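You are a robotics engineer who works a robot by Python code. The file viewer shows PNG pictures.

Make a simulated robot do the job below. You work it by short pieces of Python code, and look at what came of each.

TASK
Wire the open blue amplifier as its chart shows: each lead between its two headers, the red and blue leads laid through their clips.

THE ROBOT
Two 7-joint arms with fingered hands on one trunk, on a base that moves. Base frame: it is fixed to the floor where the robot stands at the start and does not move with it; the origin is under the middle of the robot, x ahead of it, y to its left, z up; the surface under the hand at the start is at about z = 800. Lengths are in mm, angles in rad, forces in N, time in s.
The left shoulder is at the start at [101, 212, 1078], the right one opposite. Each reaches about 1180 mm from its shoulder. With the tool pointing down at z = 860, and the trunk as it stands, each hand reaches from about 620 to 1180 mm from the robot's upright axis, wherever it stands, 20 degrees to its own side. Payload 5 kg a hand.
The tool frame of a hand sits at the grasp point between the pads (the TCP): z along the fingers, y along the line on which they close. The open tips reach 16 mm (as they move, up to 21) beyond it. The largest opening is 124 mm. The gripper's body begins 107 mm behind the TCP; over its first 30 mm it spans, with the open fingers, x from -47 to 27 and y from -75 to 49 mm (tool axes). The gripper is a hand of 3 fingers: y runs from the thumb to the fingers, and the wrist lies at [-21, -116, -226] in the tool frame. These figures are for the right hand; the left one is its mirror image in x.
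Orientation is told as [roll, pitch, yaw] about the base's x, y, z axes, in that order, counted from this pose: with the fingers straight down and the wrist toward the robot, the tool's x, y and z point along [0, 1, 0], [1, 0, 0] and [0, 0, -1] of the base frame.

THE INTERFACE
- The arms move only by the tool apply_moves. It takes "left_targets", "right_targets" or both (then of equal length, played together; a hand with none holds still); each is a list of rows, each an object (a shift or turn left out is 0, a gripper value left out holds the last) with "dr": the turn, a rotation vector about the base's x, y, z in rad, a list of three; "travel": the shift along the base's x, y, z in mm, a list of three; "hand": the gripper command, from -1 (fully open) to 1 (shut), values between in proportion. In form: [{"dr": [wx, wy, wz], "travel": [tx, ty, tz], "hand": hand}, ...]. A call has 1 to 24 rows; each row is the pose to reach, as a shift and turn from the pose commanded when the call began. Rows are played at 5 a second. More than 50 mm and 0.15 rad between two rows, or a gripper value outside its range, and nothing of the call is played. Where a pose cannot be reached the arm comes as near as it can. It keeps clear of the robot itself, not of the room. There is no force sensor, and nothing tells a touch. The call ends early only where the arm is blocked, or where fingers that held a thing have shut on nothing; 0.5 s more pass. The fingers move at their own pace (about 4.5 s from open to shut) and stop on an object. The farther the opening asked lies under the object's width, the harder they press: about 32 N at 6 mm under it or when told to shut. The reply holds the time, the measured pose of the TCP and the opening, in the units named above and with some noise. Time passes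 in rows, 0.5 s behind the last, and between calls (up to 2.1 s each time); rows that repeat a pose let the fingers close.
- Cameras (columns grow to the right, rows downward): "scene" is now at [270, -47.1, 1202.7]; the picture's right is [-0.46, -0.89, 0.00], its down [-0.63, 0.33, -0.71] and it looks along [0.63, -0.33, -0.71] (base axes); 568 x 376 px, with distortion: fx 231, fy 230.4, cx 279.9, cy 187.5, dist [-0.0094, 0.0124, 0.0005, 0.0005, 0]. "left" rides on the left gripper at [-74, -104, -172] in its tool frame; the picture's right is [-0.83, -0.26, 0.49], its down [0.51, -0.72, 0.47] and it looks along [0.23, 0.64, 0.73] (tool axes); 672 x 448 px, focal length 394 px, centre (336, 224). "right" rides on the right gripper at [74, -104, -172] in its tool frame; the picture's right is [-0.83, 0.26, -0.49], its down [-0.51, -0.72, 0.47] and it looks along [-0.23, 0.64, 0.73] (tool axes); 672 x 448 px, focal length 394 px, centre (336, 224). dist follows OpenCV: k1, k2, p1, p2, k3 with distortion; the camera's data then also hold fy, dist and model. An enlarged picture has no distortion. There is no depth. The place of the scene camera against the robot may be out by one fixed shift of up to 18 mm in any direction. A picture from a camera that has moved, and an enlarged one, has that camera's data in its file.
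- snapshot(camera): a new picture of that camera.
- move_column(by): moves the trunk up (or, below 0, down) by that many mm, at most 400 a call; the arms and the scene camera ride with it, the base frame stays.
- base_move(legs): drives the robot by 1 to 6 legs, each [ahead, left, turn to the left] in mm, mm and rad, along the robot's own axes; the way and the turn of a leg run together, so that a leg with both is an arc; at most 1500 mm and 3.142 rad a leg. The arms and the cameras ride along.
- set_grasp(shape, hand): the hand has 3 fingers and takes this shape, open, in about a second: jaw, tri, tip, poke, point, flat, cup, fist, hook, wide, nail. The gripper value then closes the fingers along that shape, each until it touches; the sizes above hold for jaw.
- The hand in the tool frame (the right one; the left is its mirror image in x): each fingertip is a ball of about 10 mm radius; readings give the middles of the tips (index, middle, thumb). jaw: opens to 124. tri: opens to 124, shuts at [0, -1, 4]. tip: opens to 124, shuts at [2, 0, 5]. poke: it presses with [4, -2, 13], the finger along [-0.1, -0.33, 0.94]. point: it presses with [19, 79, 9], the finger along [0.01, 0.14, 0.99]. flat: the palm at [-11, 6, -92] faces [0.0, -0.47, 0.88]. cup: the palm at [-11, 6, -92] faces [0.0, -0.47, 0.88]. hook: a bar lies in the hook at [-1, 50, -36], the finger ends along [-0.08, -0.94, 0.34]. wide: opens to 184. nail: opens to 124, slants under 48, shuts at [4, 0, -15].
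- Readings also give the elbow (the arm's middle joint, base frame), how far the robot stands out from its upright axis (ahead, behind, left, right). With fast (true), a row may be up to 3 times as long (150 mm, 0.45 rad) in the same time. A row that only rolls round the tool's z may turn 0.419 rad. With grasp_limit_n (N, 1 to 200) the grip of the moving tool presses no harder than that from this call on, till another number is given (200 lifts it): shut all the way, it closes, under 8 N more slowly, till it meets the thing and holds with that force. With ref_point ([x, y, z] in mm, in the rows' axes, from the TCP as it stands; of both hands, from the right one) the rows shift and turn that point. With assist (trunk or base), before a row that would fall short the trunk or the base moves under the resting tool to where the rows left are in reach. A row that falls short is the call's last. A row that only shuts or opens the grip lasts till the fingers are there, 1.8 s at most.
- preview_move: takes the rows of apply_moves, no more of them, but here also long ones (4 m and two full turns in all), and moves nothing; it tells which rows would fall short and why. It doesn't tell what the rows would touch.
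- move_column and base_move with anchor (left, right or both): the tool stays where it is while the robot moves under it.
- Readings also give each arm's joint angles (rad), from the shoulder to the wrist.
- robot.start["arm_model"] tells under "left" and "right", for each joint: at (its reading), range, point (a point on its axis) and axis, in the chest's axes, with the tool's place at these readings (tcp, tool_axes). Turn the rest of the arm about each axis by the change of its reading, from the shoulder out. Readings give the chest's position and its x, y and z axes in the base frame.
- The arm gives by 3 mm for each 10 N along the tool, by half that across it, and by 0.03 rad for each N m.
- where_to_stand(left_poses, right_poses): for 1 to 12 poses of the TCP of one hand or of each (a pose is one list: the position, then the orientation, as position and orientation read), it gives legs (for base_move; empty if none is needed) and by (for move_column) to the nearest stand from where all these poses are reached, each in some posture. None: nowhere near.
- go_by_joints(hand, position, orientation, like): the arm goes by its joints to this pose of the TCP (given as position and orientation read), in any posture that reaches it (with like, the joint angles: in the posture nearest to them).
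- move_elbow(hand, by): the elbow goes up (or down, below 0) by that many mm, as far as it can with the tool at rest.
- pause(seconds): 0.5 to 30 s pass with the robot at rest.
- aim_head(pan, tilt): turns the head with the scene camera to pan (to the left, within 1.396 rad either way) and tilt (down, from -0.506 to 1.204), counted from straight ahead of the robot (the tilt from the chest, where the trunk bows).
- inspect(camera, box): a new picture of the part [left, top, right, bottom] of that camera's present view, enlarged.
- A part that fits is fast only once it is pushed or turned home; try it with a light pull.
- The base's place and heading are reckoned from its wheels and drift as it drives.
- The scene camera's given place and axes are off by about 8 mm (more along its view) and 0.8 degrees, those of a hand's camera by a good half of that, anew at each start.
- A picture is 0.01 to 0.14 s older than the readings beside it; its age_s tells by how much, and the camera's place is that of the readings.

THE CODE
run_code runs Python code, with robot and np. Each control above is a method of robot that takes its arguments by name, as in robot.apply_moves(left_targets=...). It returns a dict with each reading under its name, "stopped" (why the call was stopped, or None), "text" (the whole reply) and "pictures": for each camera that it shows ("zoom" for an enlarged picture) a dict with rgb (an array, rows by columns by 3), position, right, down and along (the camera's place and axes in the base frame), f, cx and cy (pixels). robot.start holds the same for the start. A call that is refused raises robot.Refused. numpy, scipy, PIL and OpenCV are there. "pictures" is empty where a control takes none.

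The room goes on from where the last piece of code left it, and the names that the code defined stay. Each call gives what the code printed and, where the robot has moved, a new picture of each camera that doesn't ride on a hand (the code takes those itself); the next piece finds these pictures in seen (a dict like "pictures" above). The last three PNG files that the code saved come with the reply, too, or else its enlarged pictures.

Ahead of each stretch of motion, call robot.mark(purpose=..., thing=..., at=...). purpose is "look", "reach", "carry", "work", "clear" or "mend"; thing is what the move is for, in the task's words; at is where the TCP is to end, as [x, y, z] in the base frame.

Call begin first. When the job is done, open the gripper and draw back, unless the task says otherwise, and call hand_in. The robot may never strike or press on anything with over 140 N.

Request:
begin()

```text
The code runs in /workdir/runs/start0.
t: 0.0
left_position: [669.7, 63.6, 1079.9]
left_orientation: [-0.001, 0.0, 0.001]
left_width: 123.7
left_shape: jaw
left_fingertips: [[-9.0, 71.6, 4.2], [16.8, 70.7, 4.9], [0.2, -72.6, 2.0]]
left_joint angles: [2.108, 0.581, -0.902, 2.098, 1.101, -2.011, 1.199]
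left_elbow: [513.6, 450.3, 1061.2]
right_position: [666.1, -456.8, 1107.2]
right_orientation: [0.0, 0.0, 0.002]
right_width: 124.0
right_shape: jaw
right_fingertips: [[9.4, 70.9, 4.1], [-15.7, 72.3, 5.1], [-0.4, -72.1, 2.1]]
right_joint angles: [1.637, 1.009, -0.133, 1.937, 1.141, -1.984, 0.415]
right_elbow: [339.8, -612.6, 968.8]
trunk travel left (down, up): [-267.0, 297.0]
robot x, y, heading: [-2.8, 0.1, -0.0]
stands out: [765.0, 298.0, 543.0, 708.0]
chest position: [85.5, -0.5, 1088.9]
chest axes: [[0.8033, 0.0, -0.5956], [0.0, 1.0, 0.0], [0.5956, 0.0, 0.8033]]
head pan, tilt: [-0.483, 0.785]
at 0 s; pictures: scene
```

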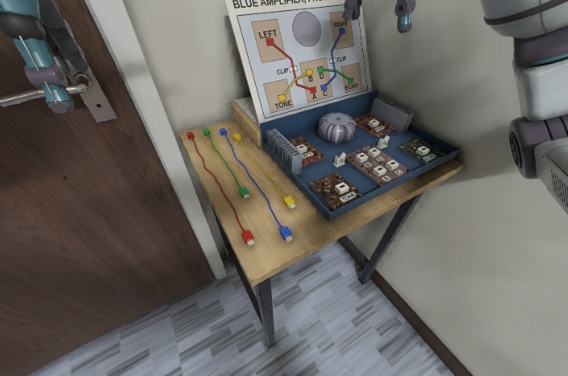

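```python
from PIL import Image
import json
print(robot.start.keys())
print(robot.start['text'])
print(robot.start['arm_model'])
p=robot.start['pictures']['scene']
print({k:v for k,v in p.items() if k!='rgb'})
def save(p,name,s=1):
    im=Image.fromarray(np.asarray(p['rgb']).astype(np.uint8))
    if s!=1: im=im.resize((int(im.width*s),int(im.height*s)),Image.LANCZOS)
    im.save(name)
z1=robot.inspect(camera='scene',box=[220,0,400,130])['pictures']['zoom']
z2=robot.inspect(camera='scene',box=[255,85,470,230])['pictures']['zoom']
z3=robot.inspect(camera='scene',box=[165,115,325,260])['pictures']['zoom']
for z in (z1,z2,z3): print(z['rgb'].shape,{k:v for k,v in z.items() if k!='rgb'})
```

```text
dict_keys(['stopped', 'text', 't', 'left_position', 'left_orientation', 'left_width', 'left_shape', 'left_fingertips', 'left_joint angles', 'left_elbow', 'right_position', 'right_orientation', 'right_width', 'right_shape', 'right_fingertips', 'right_joint angles', 'right_elbow', 'trunk travel left (down, up)', 'robot x, y, heading', 'stands out', 'chest position', 'chest axes', 'head pan, tilt', 'pictures', 'arm_model'])
t: 0.0
left_position: [669.7, 63.6, 1079.9]
left_orientation: [-0.001, 0.0, 0.001]
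left_width: 123.7
left_shape: jaw
left_fingertips: [[-9.0, 71.6, 4.2], [16.8, 70.7, 4.9], [0.2, -72.6, 2.0]]
left_joint angles: [2.108, 0.581, -0.902, 2.098, 1.101, -2.011, 1.199]
left_elbow: [513.6, 450.3, 1061.2]
right_position: [666.1, -456.8, 1107.2]
right_orientation: [0.0, 0.0, 0.002]
right_width: 124.0
right_shape: jaw
right_fingertips: [[9.4, 70.9, 4.1], [-15.7, 72.3, 5.1], [-0.4, -72.1, 2.1]]
right_joint angles: [1.637, 1.009, -0.133, 1.937, 1.141, -1.984, 0.415]
right_elbow: [339.8, -612.6, 968.8]
trunk travel left (down, up): [-267.0, 297.0]
robot x, y, heading: [-2.8, 0.1, -0.0]
stands out: [765.0, 298.0, 543.0, 708.0]
chest position: [85.5, -0.5, 1088.9]
chest axes: [[0.8033, 0.0, -0.5956], [0.0, 1.0, 0.0], [0.5956, 0.0, 0.8033]]
head pan, tilt: [-0.483, 0.785]
{'left': {'at': [2.10853, 0.58189, -0.90251, 2.09719, 1.10218, -2.0101, 1.19834], 'range': [[-1.15192, 2.96706], [-0.40143, 2.56563], [-2.56563, 2.56563], [0.03491, 2.51327], [-2.86234, 2.86234], [-2.00713, 2.00713], [-3.00197, 3.00197]], 'point': [[20.0, 127.9, 0.0], [20.0, 211.7, 0.0], [123.0, 290.6, 61.4], [365.2, 451.1, 231.7], [344.0, 337.2, 320.3], [249.5, 84.0, 451.3], [302.2, 84.0, 435.7]], 'axis': [[0.0, -1.0, 0.0], [-0.5122, 0.0, 0.8589], [-0.7176, -0.5495, -0.4279], [0.6945, -0.5177, -0.4997], [0.3146, 0.843, -0.4362], [-0.2636, -0.3639, -0.8934], [-0.9591, 0.0, 0.2831]], 'slides': [False, False, False, False, False, False, False], 'tcp': [476.8, 62.7, 339.1], 'tool_axes': [[0.0, 1.0, 0.0], [0.8033, 0.0, 0.5956], [0.5956, 0.0, -0.8033]]}, 'right': {'at': [1.63747, 1.00897, -0.13334, 1.93766, 1.14179, -1.98392, 0.41591], 'range': [[-1.15192, 2.96706], [-0.40143, 2.56563], [-2.56563, 2.56563], [0.03491, 2.51327], [-2.86234, 2.86234], [-2.00713, 2.00713], [-3.00197, 3.00197]], 'point': [[20.0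, -128.0, 0.0], [20.0, -211.7, 0.0], [96.3, -333.2, 5.1], [275.9, -614.1, 52.7], [273.5, -589.3, 196.4], [229.3, -478.3, 471.9], [282.0, -478.3, 456.3]], 'axis': [[0.0, -1.0, 0.0], [0.0666, 0.0, -0.9978], [0.5315, -0.8463, 0.0355], [-0.8458, -0.528, 0.0768], [-0.1474, 0.3696, 0.9174], [0.1146, -0.9149, 0.387], [0.959, 0.0001, -0.2835]], 'slides': [False, False, False, False, False, False, False], 'tcp': [456.5, -456.9, 359.6], 'tool_axes': [[0.0, 1.0, 0.0004], [0.8035, -0.0003, 0.5952], [0.5952, 0.0004, -0.8035]]}}
{'position': array([ 270. ,  -47.1, 1202.7]), 'right': array([-0.4647, -0.8855,  0.    ]), 'down': array([-0.6263,  0.3286, -0.707 ]), 'along': array([ 0.626 , -0.3285, -0.7073]), 'f': 231.0, 'cx': 279.9, 'cy': 187.5, 'fy': 230.4, 'dist': array([-0.0094,  0.0124,  0.0005,  0.0005,  0.    ]), 'model': 'radial', 'age_s': 0.042}
(377, 568, 3) {'position': array([ 270. ,  -47.1, 1202.7]), 'right': array([-0.4647, -0.8855,  0.    ]), 'down': array([-0.6263,  0.3286, -0.707 ]), 'along': array([ 0.626 , -0.3285, -0.7073]), 'f': 665.8, 'cx': 197.3, 'cy': 542.7, 'age_s': 0.042}
(377, 568, 3) {'position': array([ 270. ,  -47.1, 1202.7]), 'right': array([-0.4647, -0.8855,  0.    ]), 'down': array([-0.6263,  0.3286, -0.707 ]), 'along': array([ 0.626 , -0.3285, -0.7073]), 'f': 597.2, 'cx': 70.6, 'cy': 266.3, 'age_s': 0.042}
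(377, 568, 3) {'position': array([ 270. ,  -47.1, 1202.7]), 'right': array([-0.4647, -0.8855,  0.    ]), 'down': array([-0.6263,  0.3286, -0.707 ]), 'along': array([ 0.626 , -0.3285, -0.7073]), 'f': 596.9, 'cx': 374.5, 'cy': 188.4, 'age_s': 0.042}
at 0 s; pictures: 002_zoom.png, 003_zoom.png, 004_zoom.png
```

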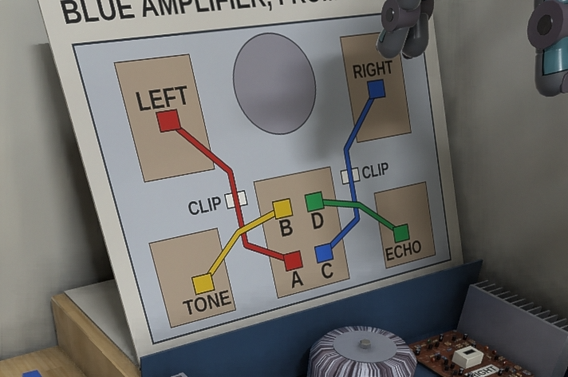

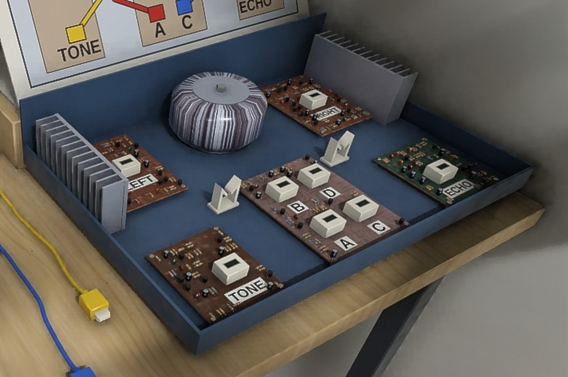

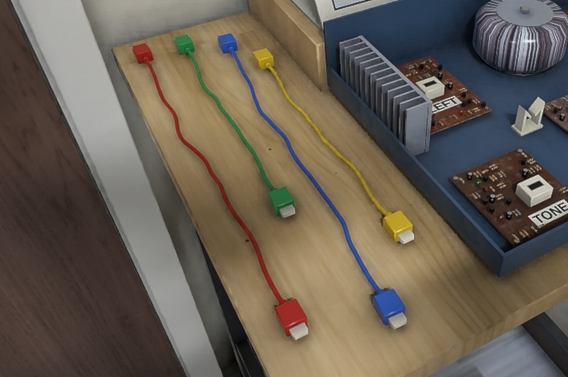

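```python
def zoom(cam,box,name=None,s=2):
    z=robot.inspect(camera=cam,box=box)['pictures']['zoom']
    if name: save(z,name,s)
    return z
za=zoom('scene',[232,182,322,252],'a.png')
zb=zoom('scene',[322,135,412,197],'b.png')
zc=zoom('scene',[178,118,258,170],'c.png')
```

```text
at 0 s; pictures: a.png, b.png, c.png
```

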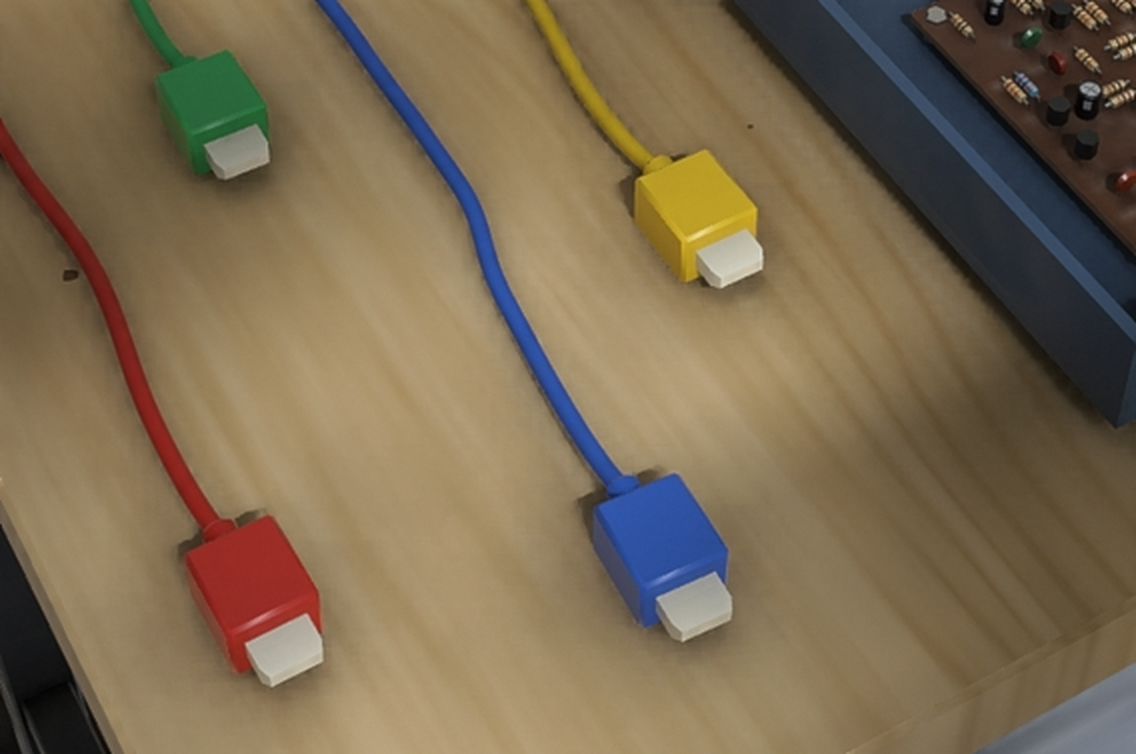

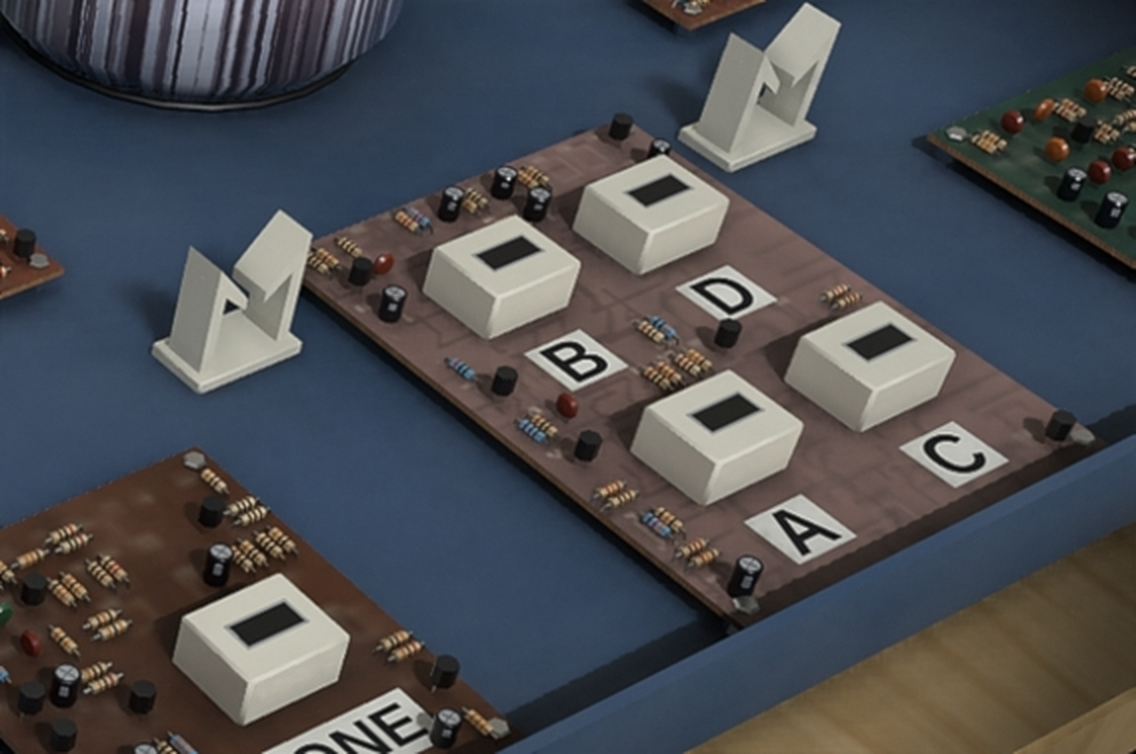

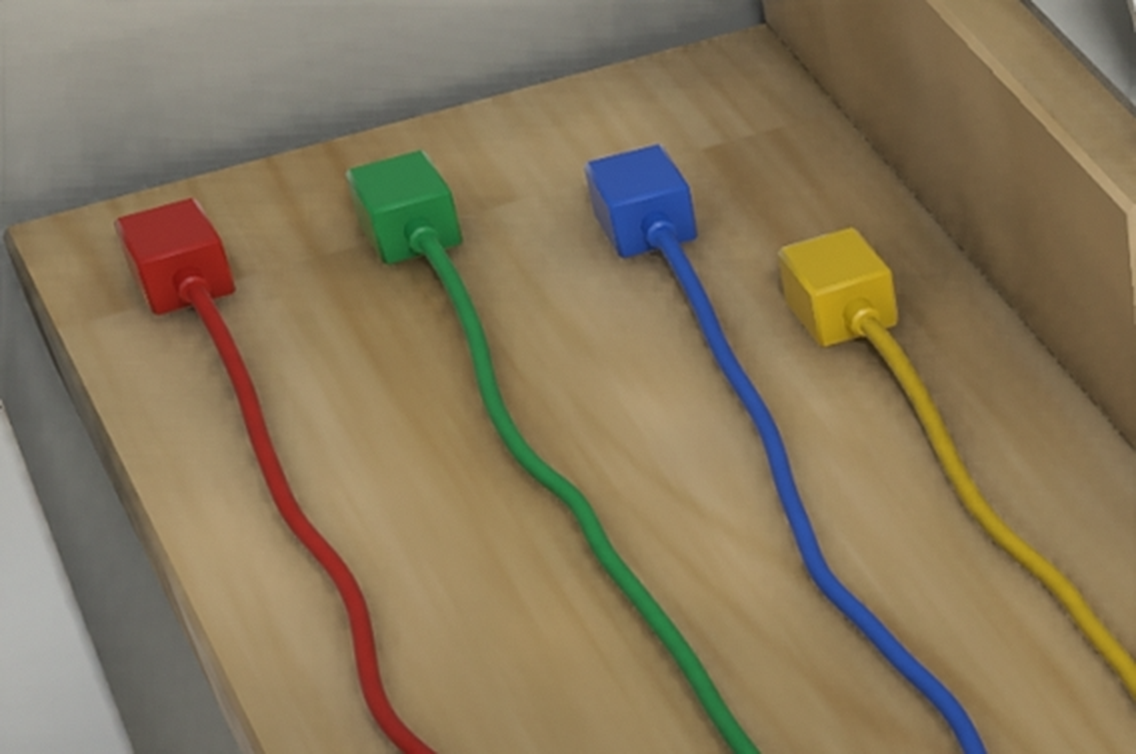

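```python
L0=robot.snapshot(camera='left')['pictures']['left'];R0=robot.snapshot(camera='right')['pictures']['right']
S0=robot.snapshot(camera='scene')['pictures']['scene']
save(L0,'a.png',1.6);save(R0,'b.png',1.6);save(S0,'c.png',2)
for z in (L0,R0): print({k:v for k,v in z.items() if k!='rgb'})
```

```text
{'position': array([ 566. ,  -11.9, 1249.6]), 'right': array([-0.2612, -0.8302, -0.4923]), 'down': array([-0.7216,  0.5068, -0.4716]), 'along': array([ 0.6411,  0.2321, -0.7316]), 'f': 394.1, 'cx': 336.0, 'cy': 224.0, 'age_s': 0.024}
{'position': array([ 562.1, -382.9, 1279.6]), 'right': array([ 0.261 , -0.8302,  0.4927]), 'down': array([-0.7222, -0.5066, -0.471 ]), 'along': array([ 0.6405, -0.2329, -0.7318]), 'f': 394.1, 'cx': 336.0, 'cy': 224.0, 'age_s': 0.051}
at 0 s; pictures: a.png, b.png, c.png
```

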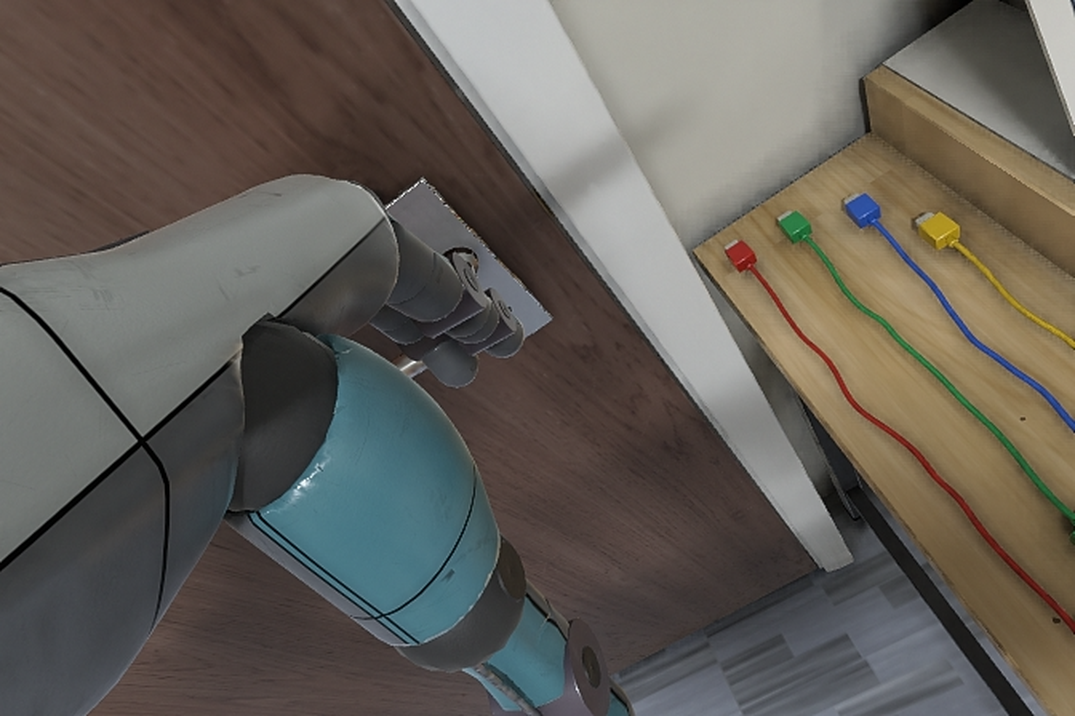

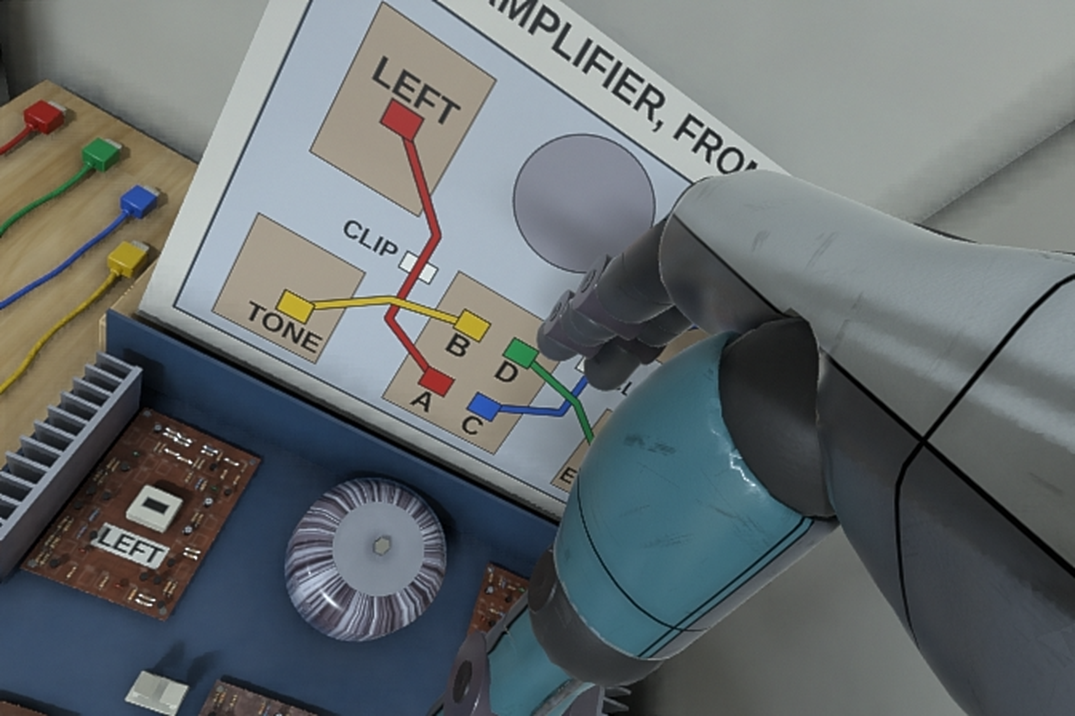

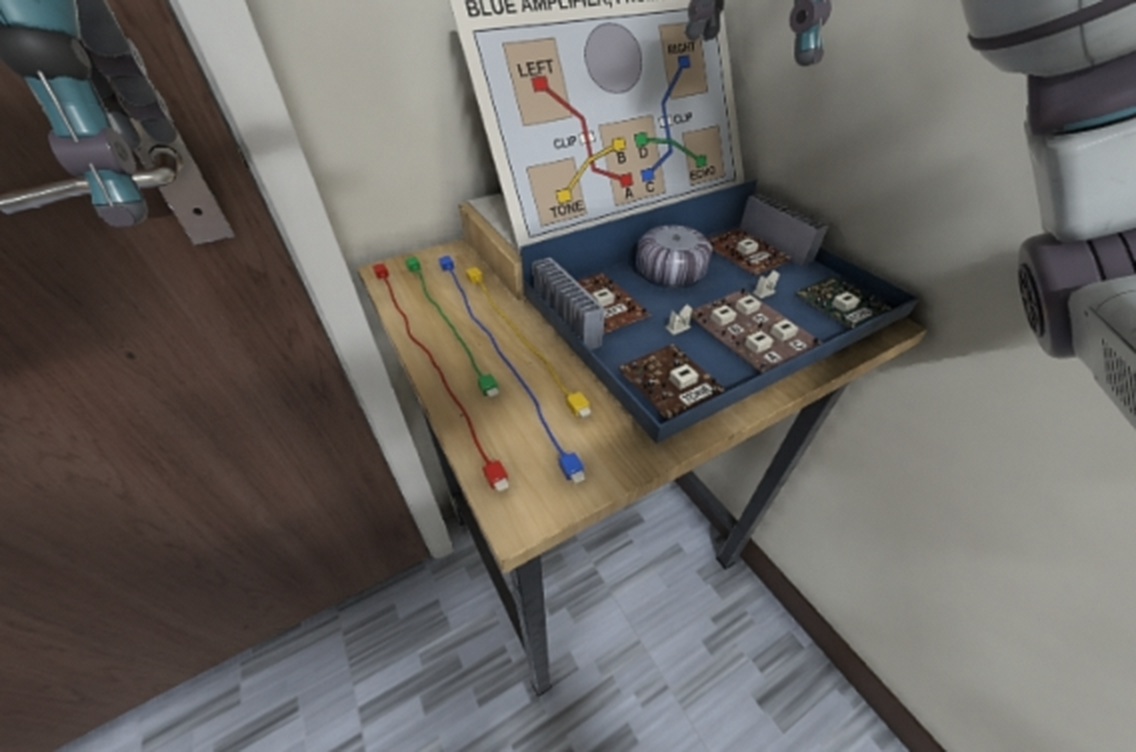

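```python
import cv2
from scipy.spatial.transform import Rotation as Rot
from scipy.optimize import least_squares
np.set_printoptions(precision=3,suppress=True,linewidth=160)
def ray(p,u,v):
    x=(u-p['cx'])/p['f']; y=(v-p['cy'])/p.get('fy',p['f'])
    if 'dist' in p:
        K=np.array([[p['f'],0,p['cx']],[0,p['fy'],p['cy']],[0,0,1.]])
        x,y=cv2.undistortPoints(np.array([[[u,v]]],float),K,np.array(p['dist'],float))[0,0]
    d=p['right']*x+p['down']*y+p['along']; return np.array(p['position'],float),d/np.linalg.norm(d)
def hit(p,u,v,z):
    o,d=ray(p,u,v); return o+d*(z-o[2])/d[2]
def proj(p,X):
    X=np.asarray(X,float)-p['position']; 
    a=X@p['along']; x=X@p['right']/a; y=X@p['down']/a
    if 'dist' in p:
        k1,k2,p1,p2,k3=p['dist']; r2=x*x+y*y; s=1+k1*r2+k2*r2*r2+k3*r2**3
        x,y=x*s+2*p1*x*y+p2*(r2+2*x*x), y*s+p1*(r2+2*y*y)+2*p2*x*y
    return np.stack([p['cx']+p['f']*x,p['cy']+p.get('fy',p['f'])*y],-1)
def tri(obs):
    A=np.zeros((3,3));b=np.zeros(3);rs=[ray(*o) for o in obs]
    for o,d in rs:
        M=np.eye(3)-np.outer(d,d);A+=M;b+=M@o
    X=np.linalg.solve(A,b)
    return X,[round(float(np.linalg.norm(np.cross(X-o,d))),2) for o,d in rs]
for n,s,l,r in [('red',(168,230),(740,254),(42,114)),('green',(400,183),(794,224),(99,152)),('blue',(637,176),(863,207),(138,199)),('yel',(835,260),(939,227),(127,257))]:
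    print(n,tri([(zc,s[0]/2,s[1]/2),(L0,l[0]/1.6,l[1]/1.6),(R0,r[0]/1.6,r[1]/1.6)]),tri([(L0,l[0]/1.6,l[1]/1.6),(R0,r[0]/1.6,r[1]/1.6)]))
print('LEFT',tri([(z2,125,161),(R0,155/1.6,506/1.6)]))
print('bolt',tri([(z2,220,87),(R0,381/1.6,545/1.6)]))
for n,uv in dict(red=(252,578),blue=(662,535),yel=(697,198),green=(210,95)).items(): print(n,hit(za,uv[0]/2,uv[1]/2,816))
for n,uv in dict(A=(725,411),B=(508,252),C=(880,342),D=(658,189),TONE=(267,624)).items(): print(n,hit(zb,uv[0]/2,uv[1]/2,825))
for n,uv in dict(LEFT=(125,161),RIGHT=(315,96),ECHO=(443,166)).items(): print(n,hit(z2,*uv,825))
for n,uv in dict(t1=(504,562),t2=(927,330),t3=(359,268),amp1=(658,441)).items(): print(n,hit(S0,uv[0]/2,uv[1]/2,800))
for n,uv in dict(wallR1=(740,555),wallR2=(890,750),door1=(430,558),door2=(60,750),leg=(540,695),leg2=(725,567)).items(): print(n,hit(S0,uv[0]/2,uv[1]/2,0))
```

```text
red (array([912.867, -81.549, 831.227]), [7.99, 8.89, 7.41]) (array([922.593, -75.137, 814.987]), [4.48, 4.48])
green (array([ 910.189, -128.405,  830.57 ]), [8.33, 9.37, 7.6]) (array([ 919.544, -123.081,  814.916]), [5.09, 5.09])
blue (array([ 889.983, -173.659,  830.215]), [8.4, 9.25, 7.29]) (array([ 898.448, -169.611,  814.914]), [4.86, 4.86])
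yel (array([ 840.434, -199.526,  829.634]), [8.62, 9.61, 7.4]) (array([ 847.614, -196.035,  813.999]), [5.06, 5.06])
LEFT (array([ 679.59 , -325.069,  857.128]), [2.06, 2.06])
bolt (array([ 702.894, -450.709,  895.01 ]), [0.88, 0.88])
red [ 523.047 -108.413  816.   ]
blue [ 496.454 -179.106  816.   ]
yel [ 566.284 -225.697  816.   ]
green [ 641.645 -146.607  816.   ]
A [ 546.246 -476.736  825.   ]
B [ 608.951 -474.066  825.   ]
C [ 547.714 -522.806  825.   ]
D [ 611.166 -520.513  825.   ]
TONE [ 540.344 -352.431  825.   ]
LEFT [ 719.955 -349.902  825.   ]
RIGHT [ 728.914 -633.111  825.   ]
ECHO [ 553.27  -647.679  825.   ]
t1 [443.264 -82.698 800.   ]
t2 [ 470.774 -718.914  800.   ]
t3 [992.997 -61.333 800.   ]
amp1 [ 487.904 -281.013  800.   ]
wallR1 [ 514.383 -714.27     0.   ]
wallR2 [  73.171 -697.349    0.   ]
door1 [887.899  15.428   0.   ]
door2 [857.285 778.313   0.   ]
leg [ 481.561 -109.269    0.   ]
leg2 [ 508.418 -657.181   -0.   ]
at 0 s; pictures: none, as the robot has not moved
```

```python
from PIL import ImageDraw
zd=zoom('scene',[320,220,568,376],'a.png')
ze=zoom('scene',[360,80,480,190],'b.png')
zf=zoom('scene',[400,0,568,220],'c.png')
```

```text
at 0 s; pictures: a.png, b.png, c.png
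```

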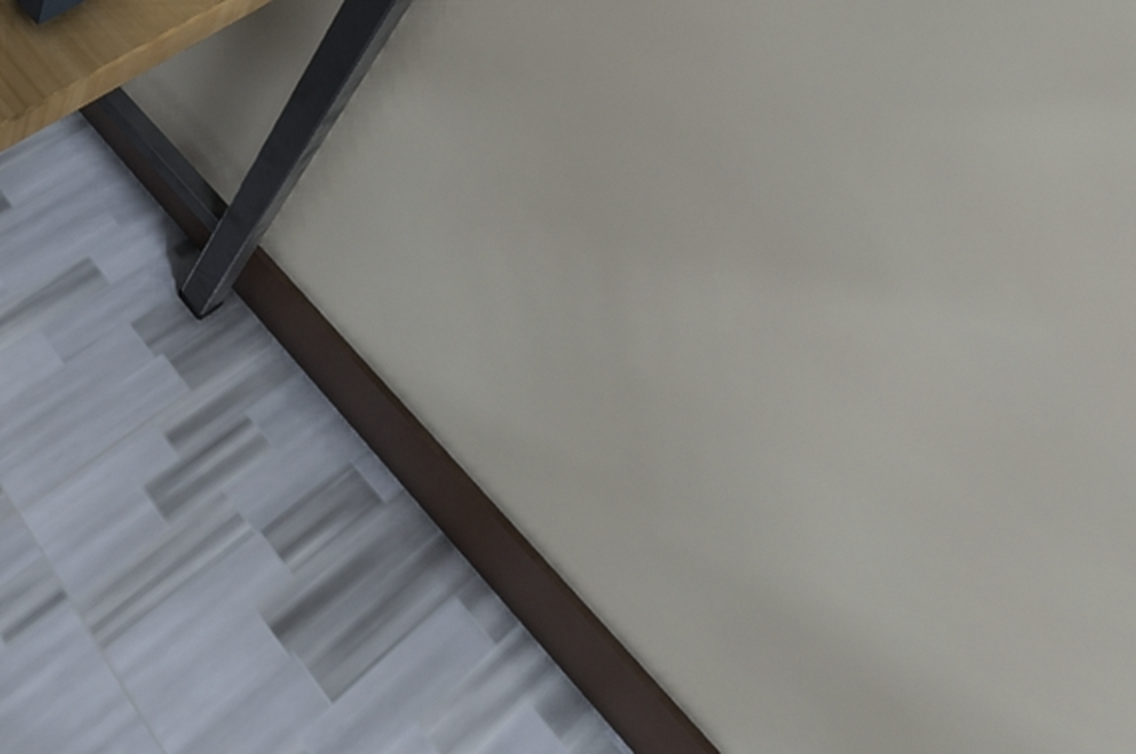

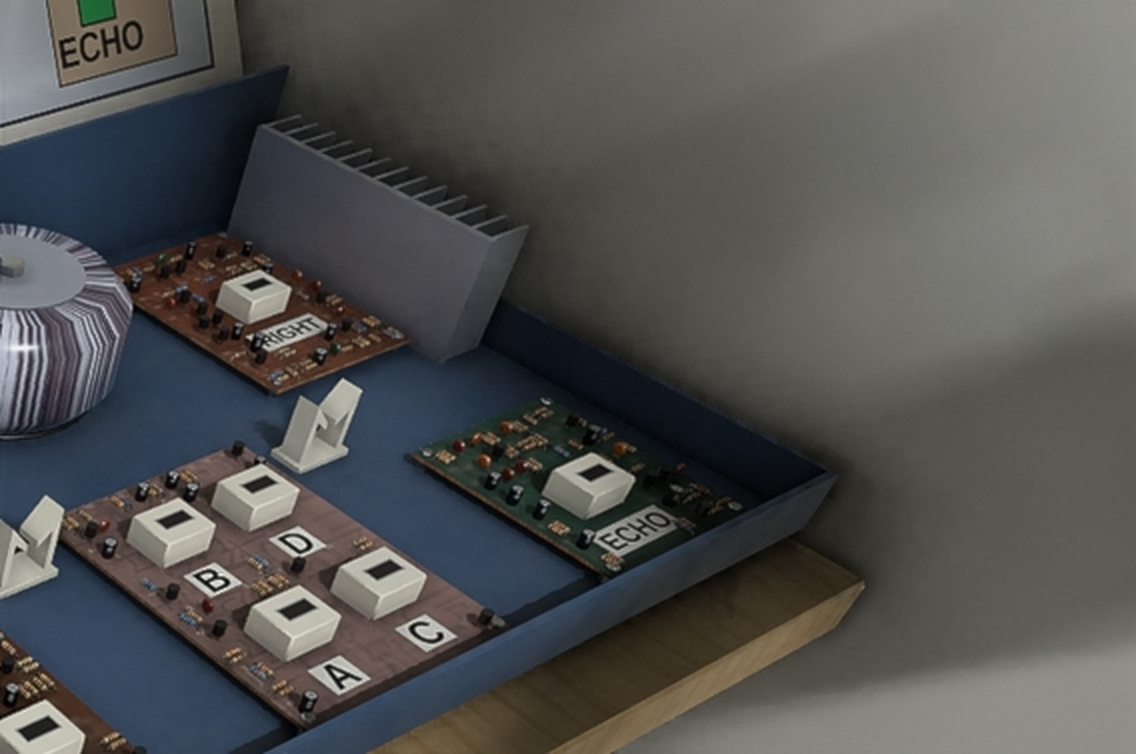

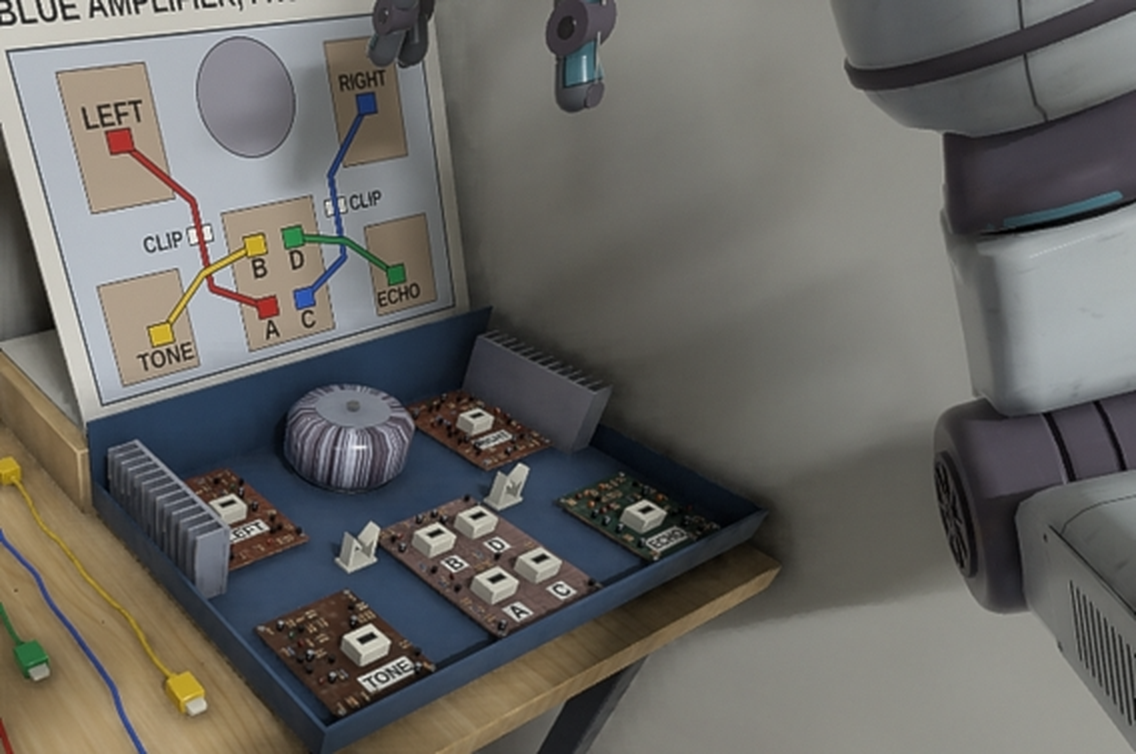

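```python
zl1=zoom('left',[425,75,625,208],'a.png')
zr1=zoom('right',[0,45,200,190],'b.png')
zr2=zoom('right',[0,245,300,448],'c.png')
```

```text
at 0 s; pictures: a.png, b.png, c.png
```

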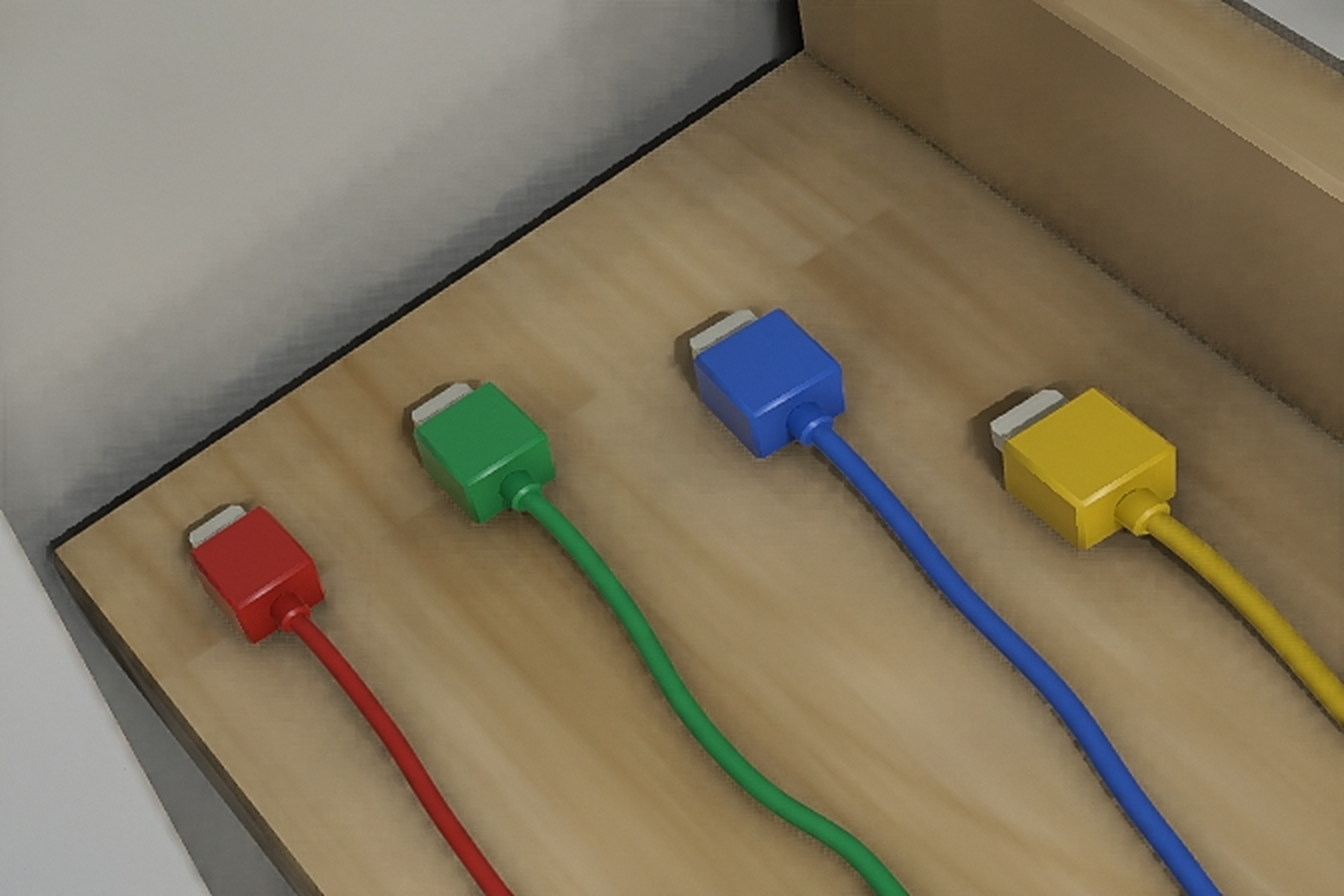

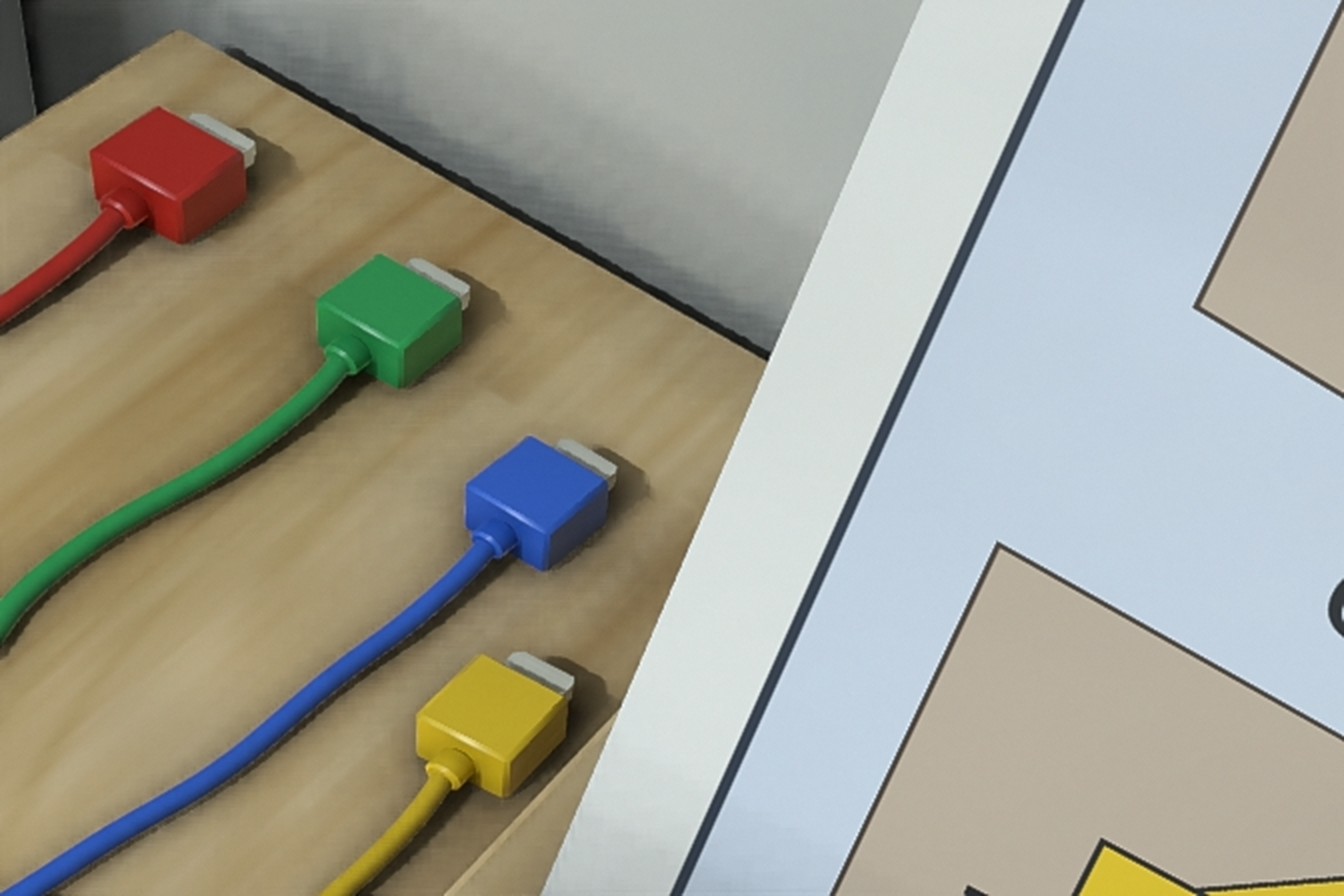

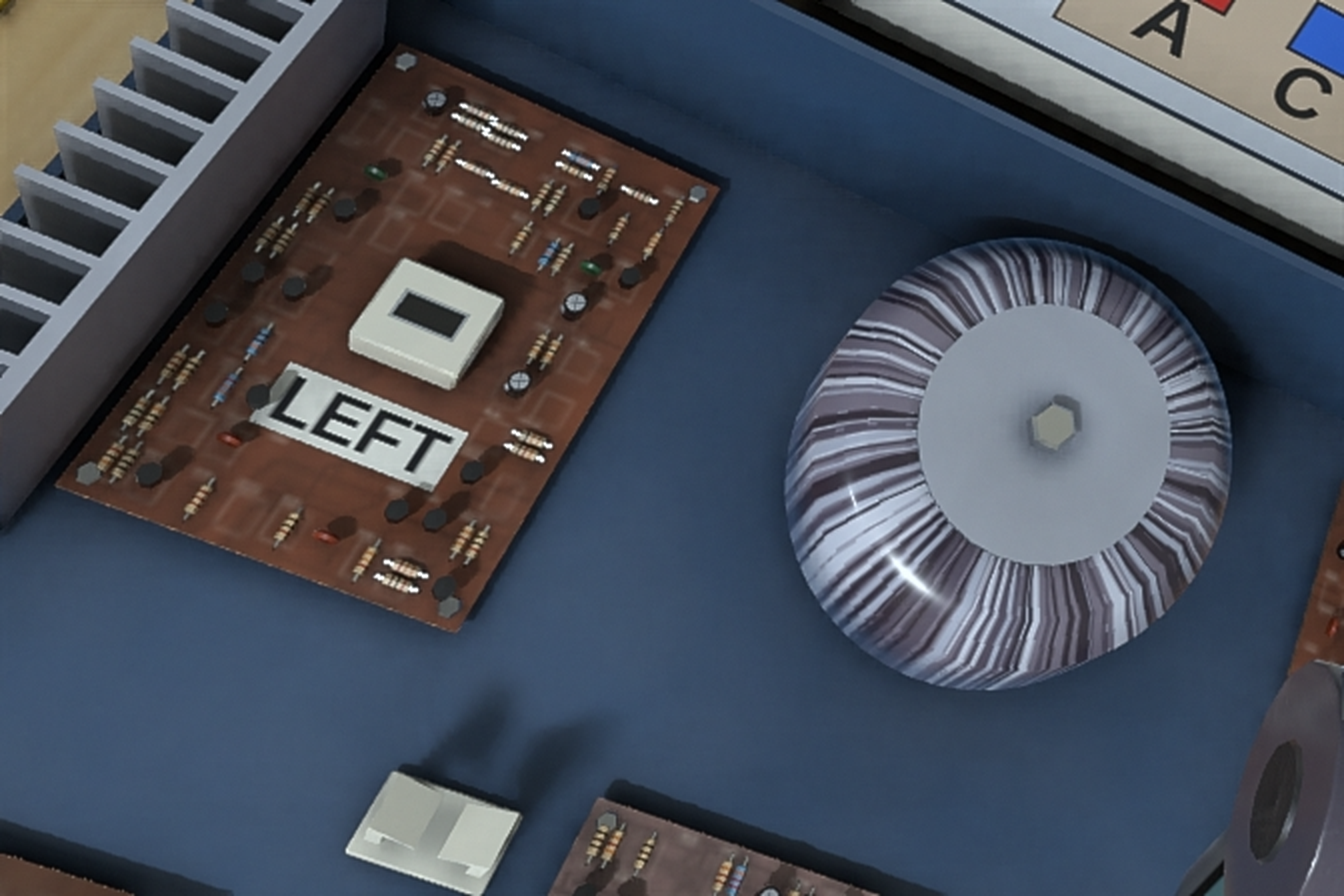

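```python
R_REF=np.array([[0,1,0],[1,0,0],[0,0,-1.]]).T
def Rm(o): return Rot.from_euler('xyz',o).as_matrix()@R_REF
def ori(R): return Rot.from_matrix(R@R_REF.T).as_euler('xyz')
st=robot.start
def tips(st,h): return np.array(st[h+'_position'])+np.array(st[h+'_fingertips'])@Rm(st[h+'_orientation']).T
def mark(p,name,pts,s=2,r=None,col='red'):
    im=Image.fromarray(p['rgb']).resize((int(p['rgb'].shape[1]*s),int(p['rgb'].shape[0]*s)),Image.LANCZOS);d=ImageDraw.Draw(im)
    for X in pts:
        u,v=proj(p,X)*s
        rr=3 if r is None else r*p['f']*s/((X-p['position'])@p['along'])
        d.ellipse([u-abs(rr),v-abs(rr),u+abs(rr),v+abs(rr)],outline=col)
    im.save(name)
zg=zoom('scene',[335,0,425,55]);mark(zg,'a.png',tips(st,'right'),r=10)
zh=zoom('scene',[10,50,120,125]);mark(zh,'b.png',tips(st,'left'),r=10)
zl2=zoom('left',[220,130,380,260]);mark(zl2,'c.png',tips(st,'left'),r=10)
```

```text
at 0 s; pictures: a.png, b.png, c.png
```

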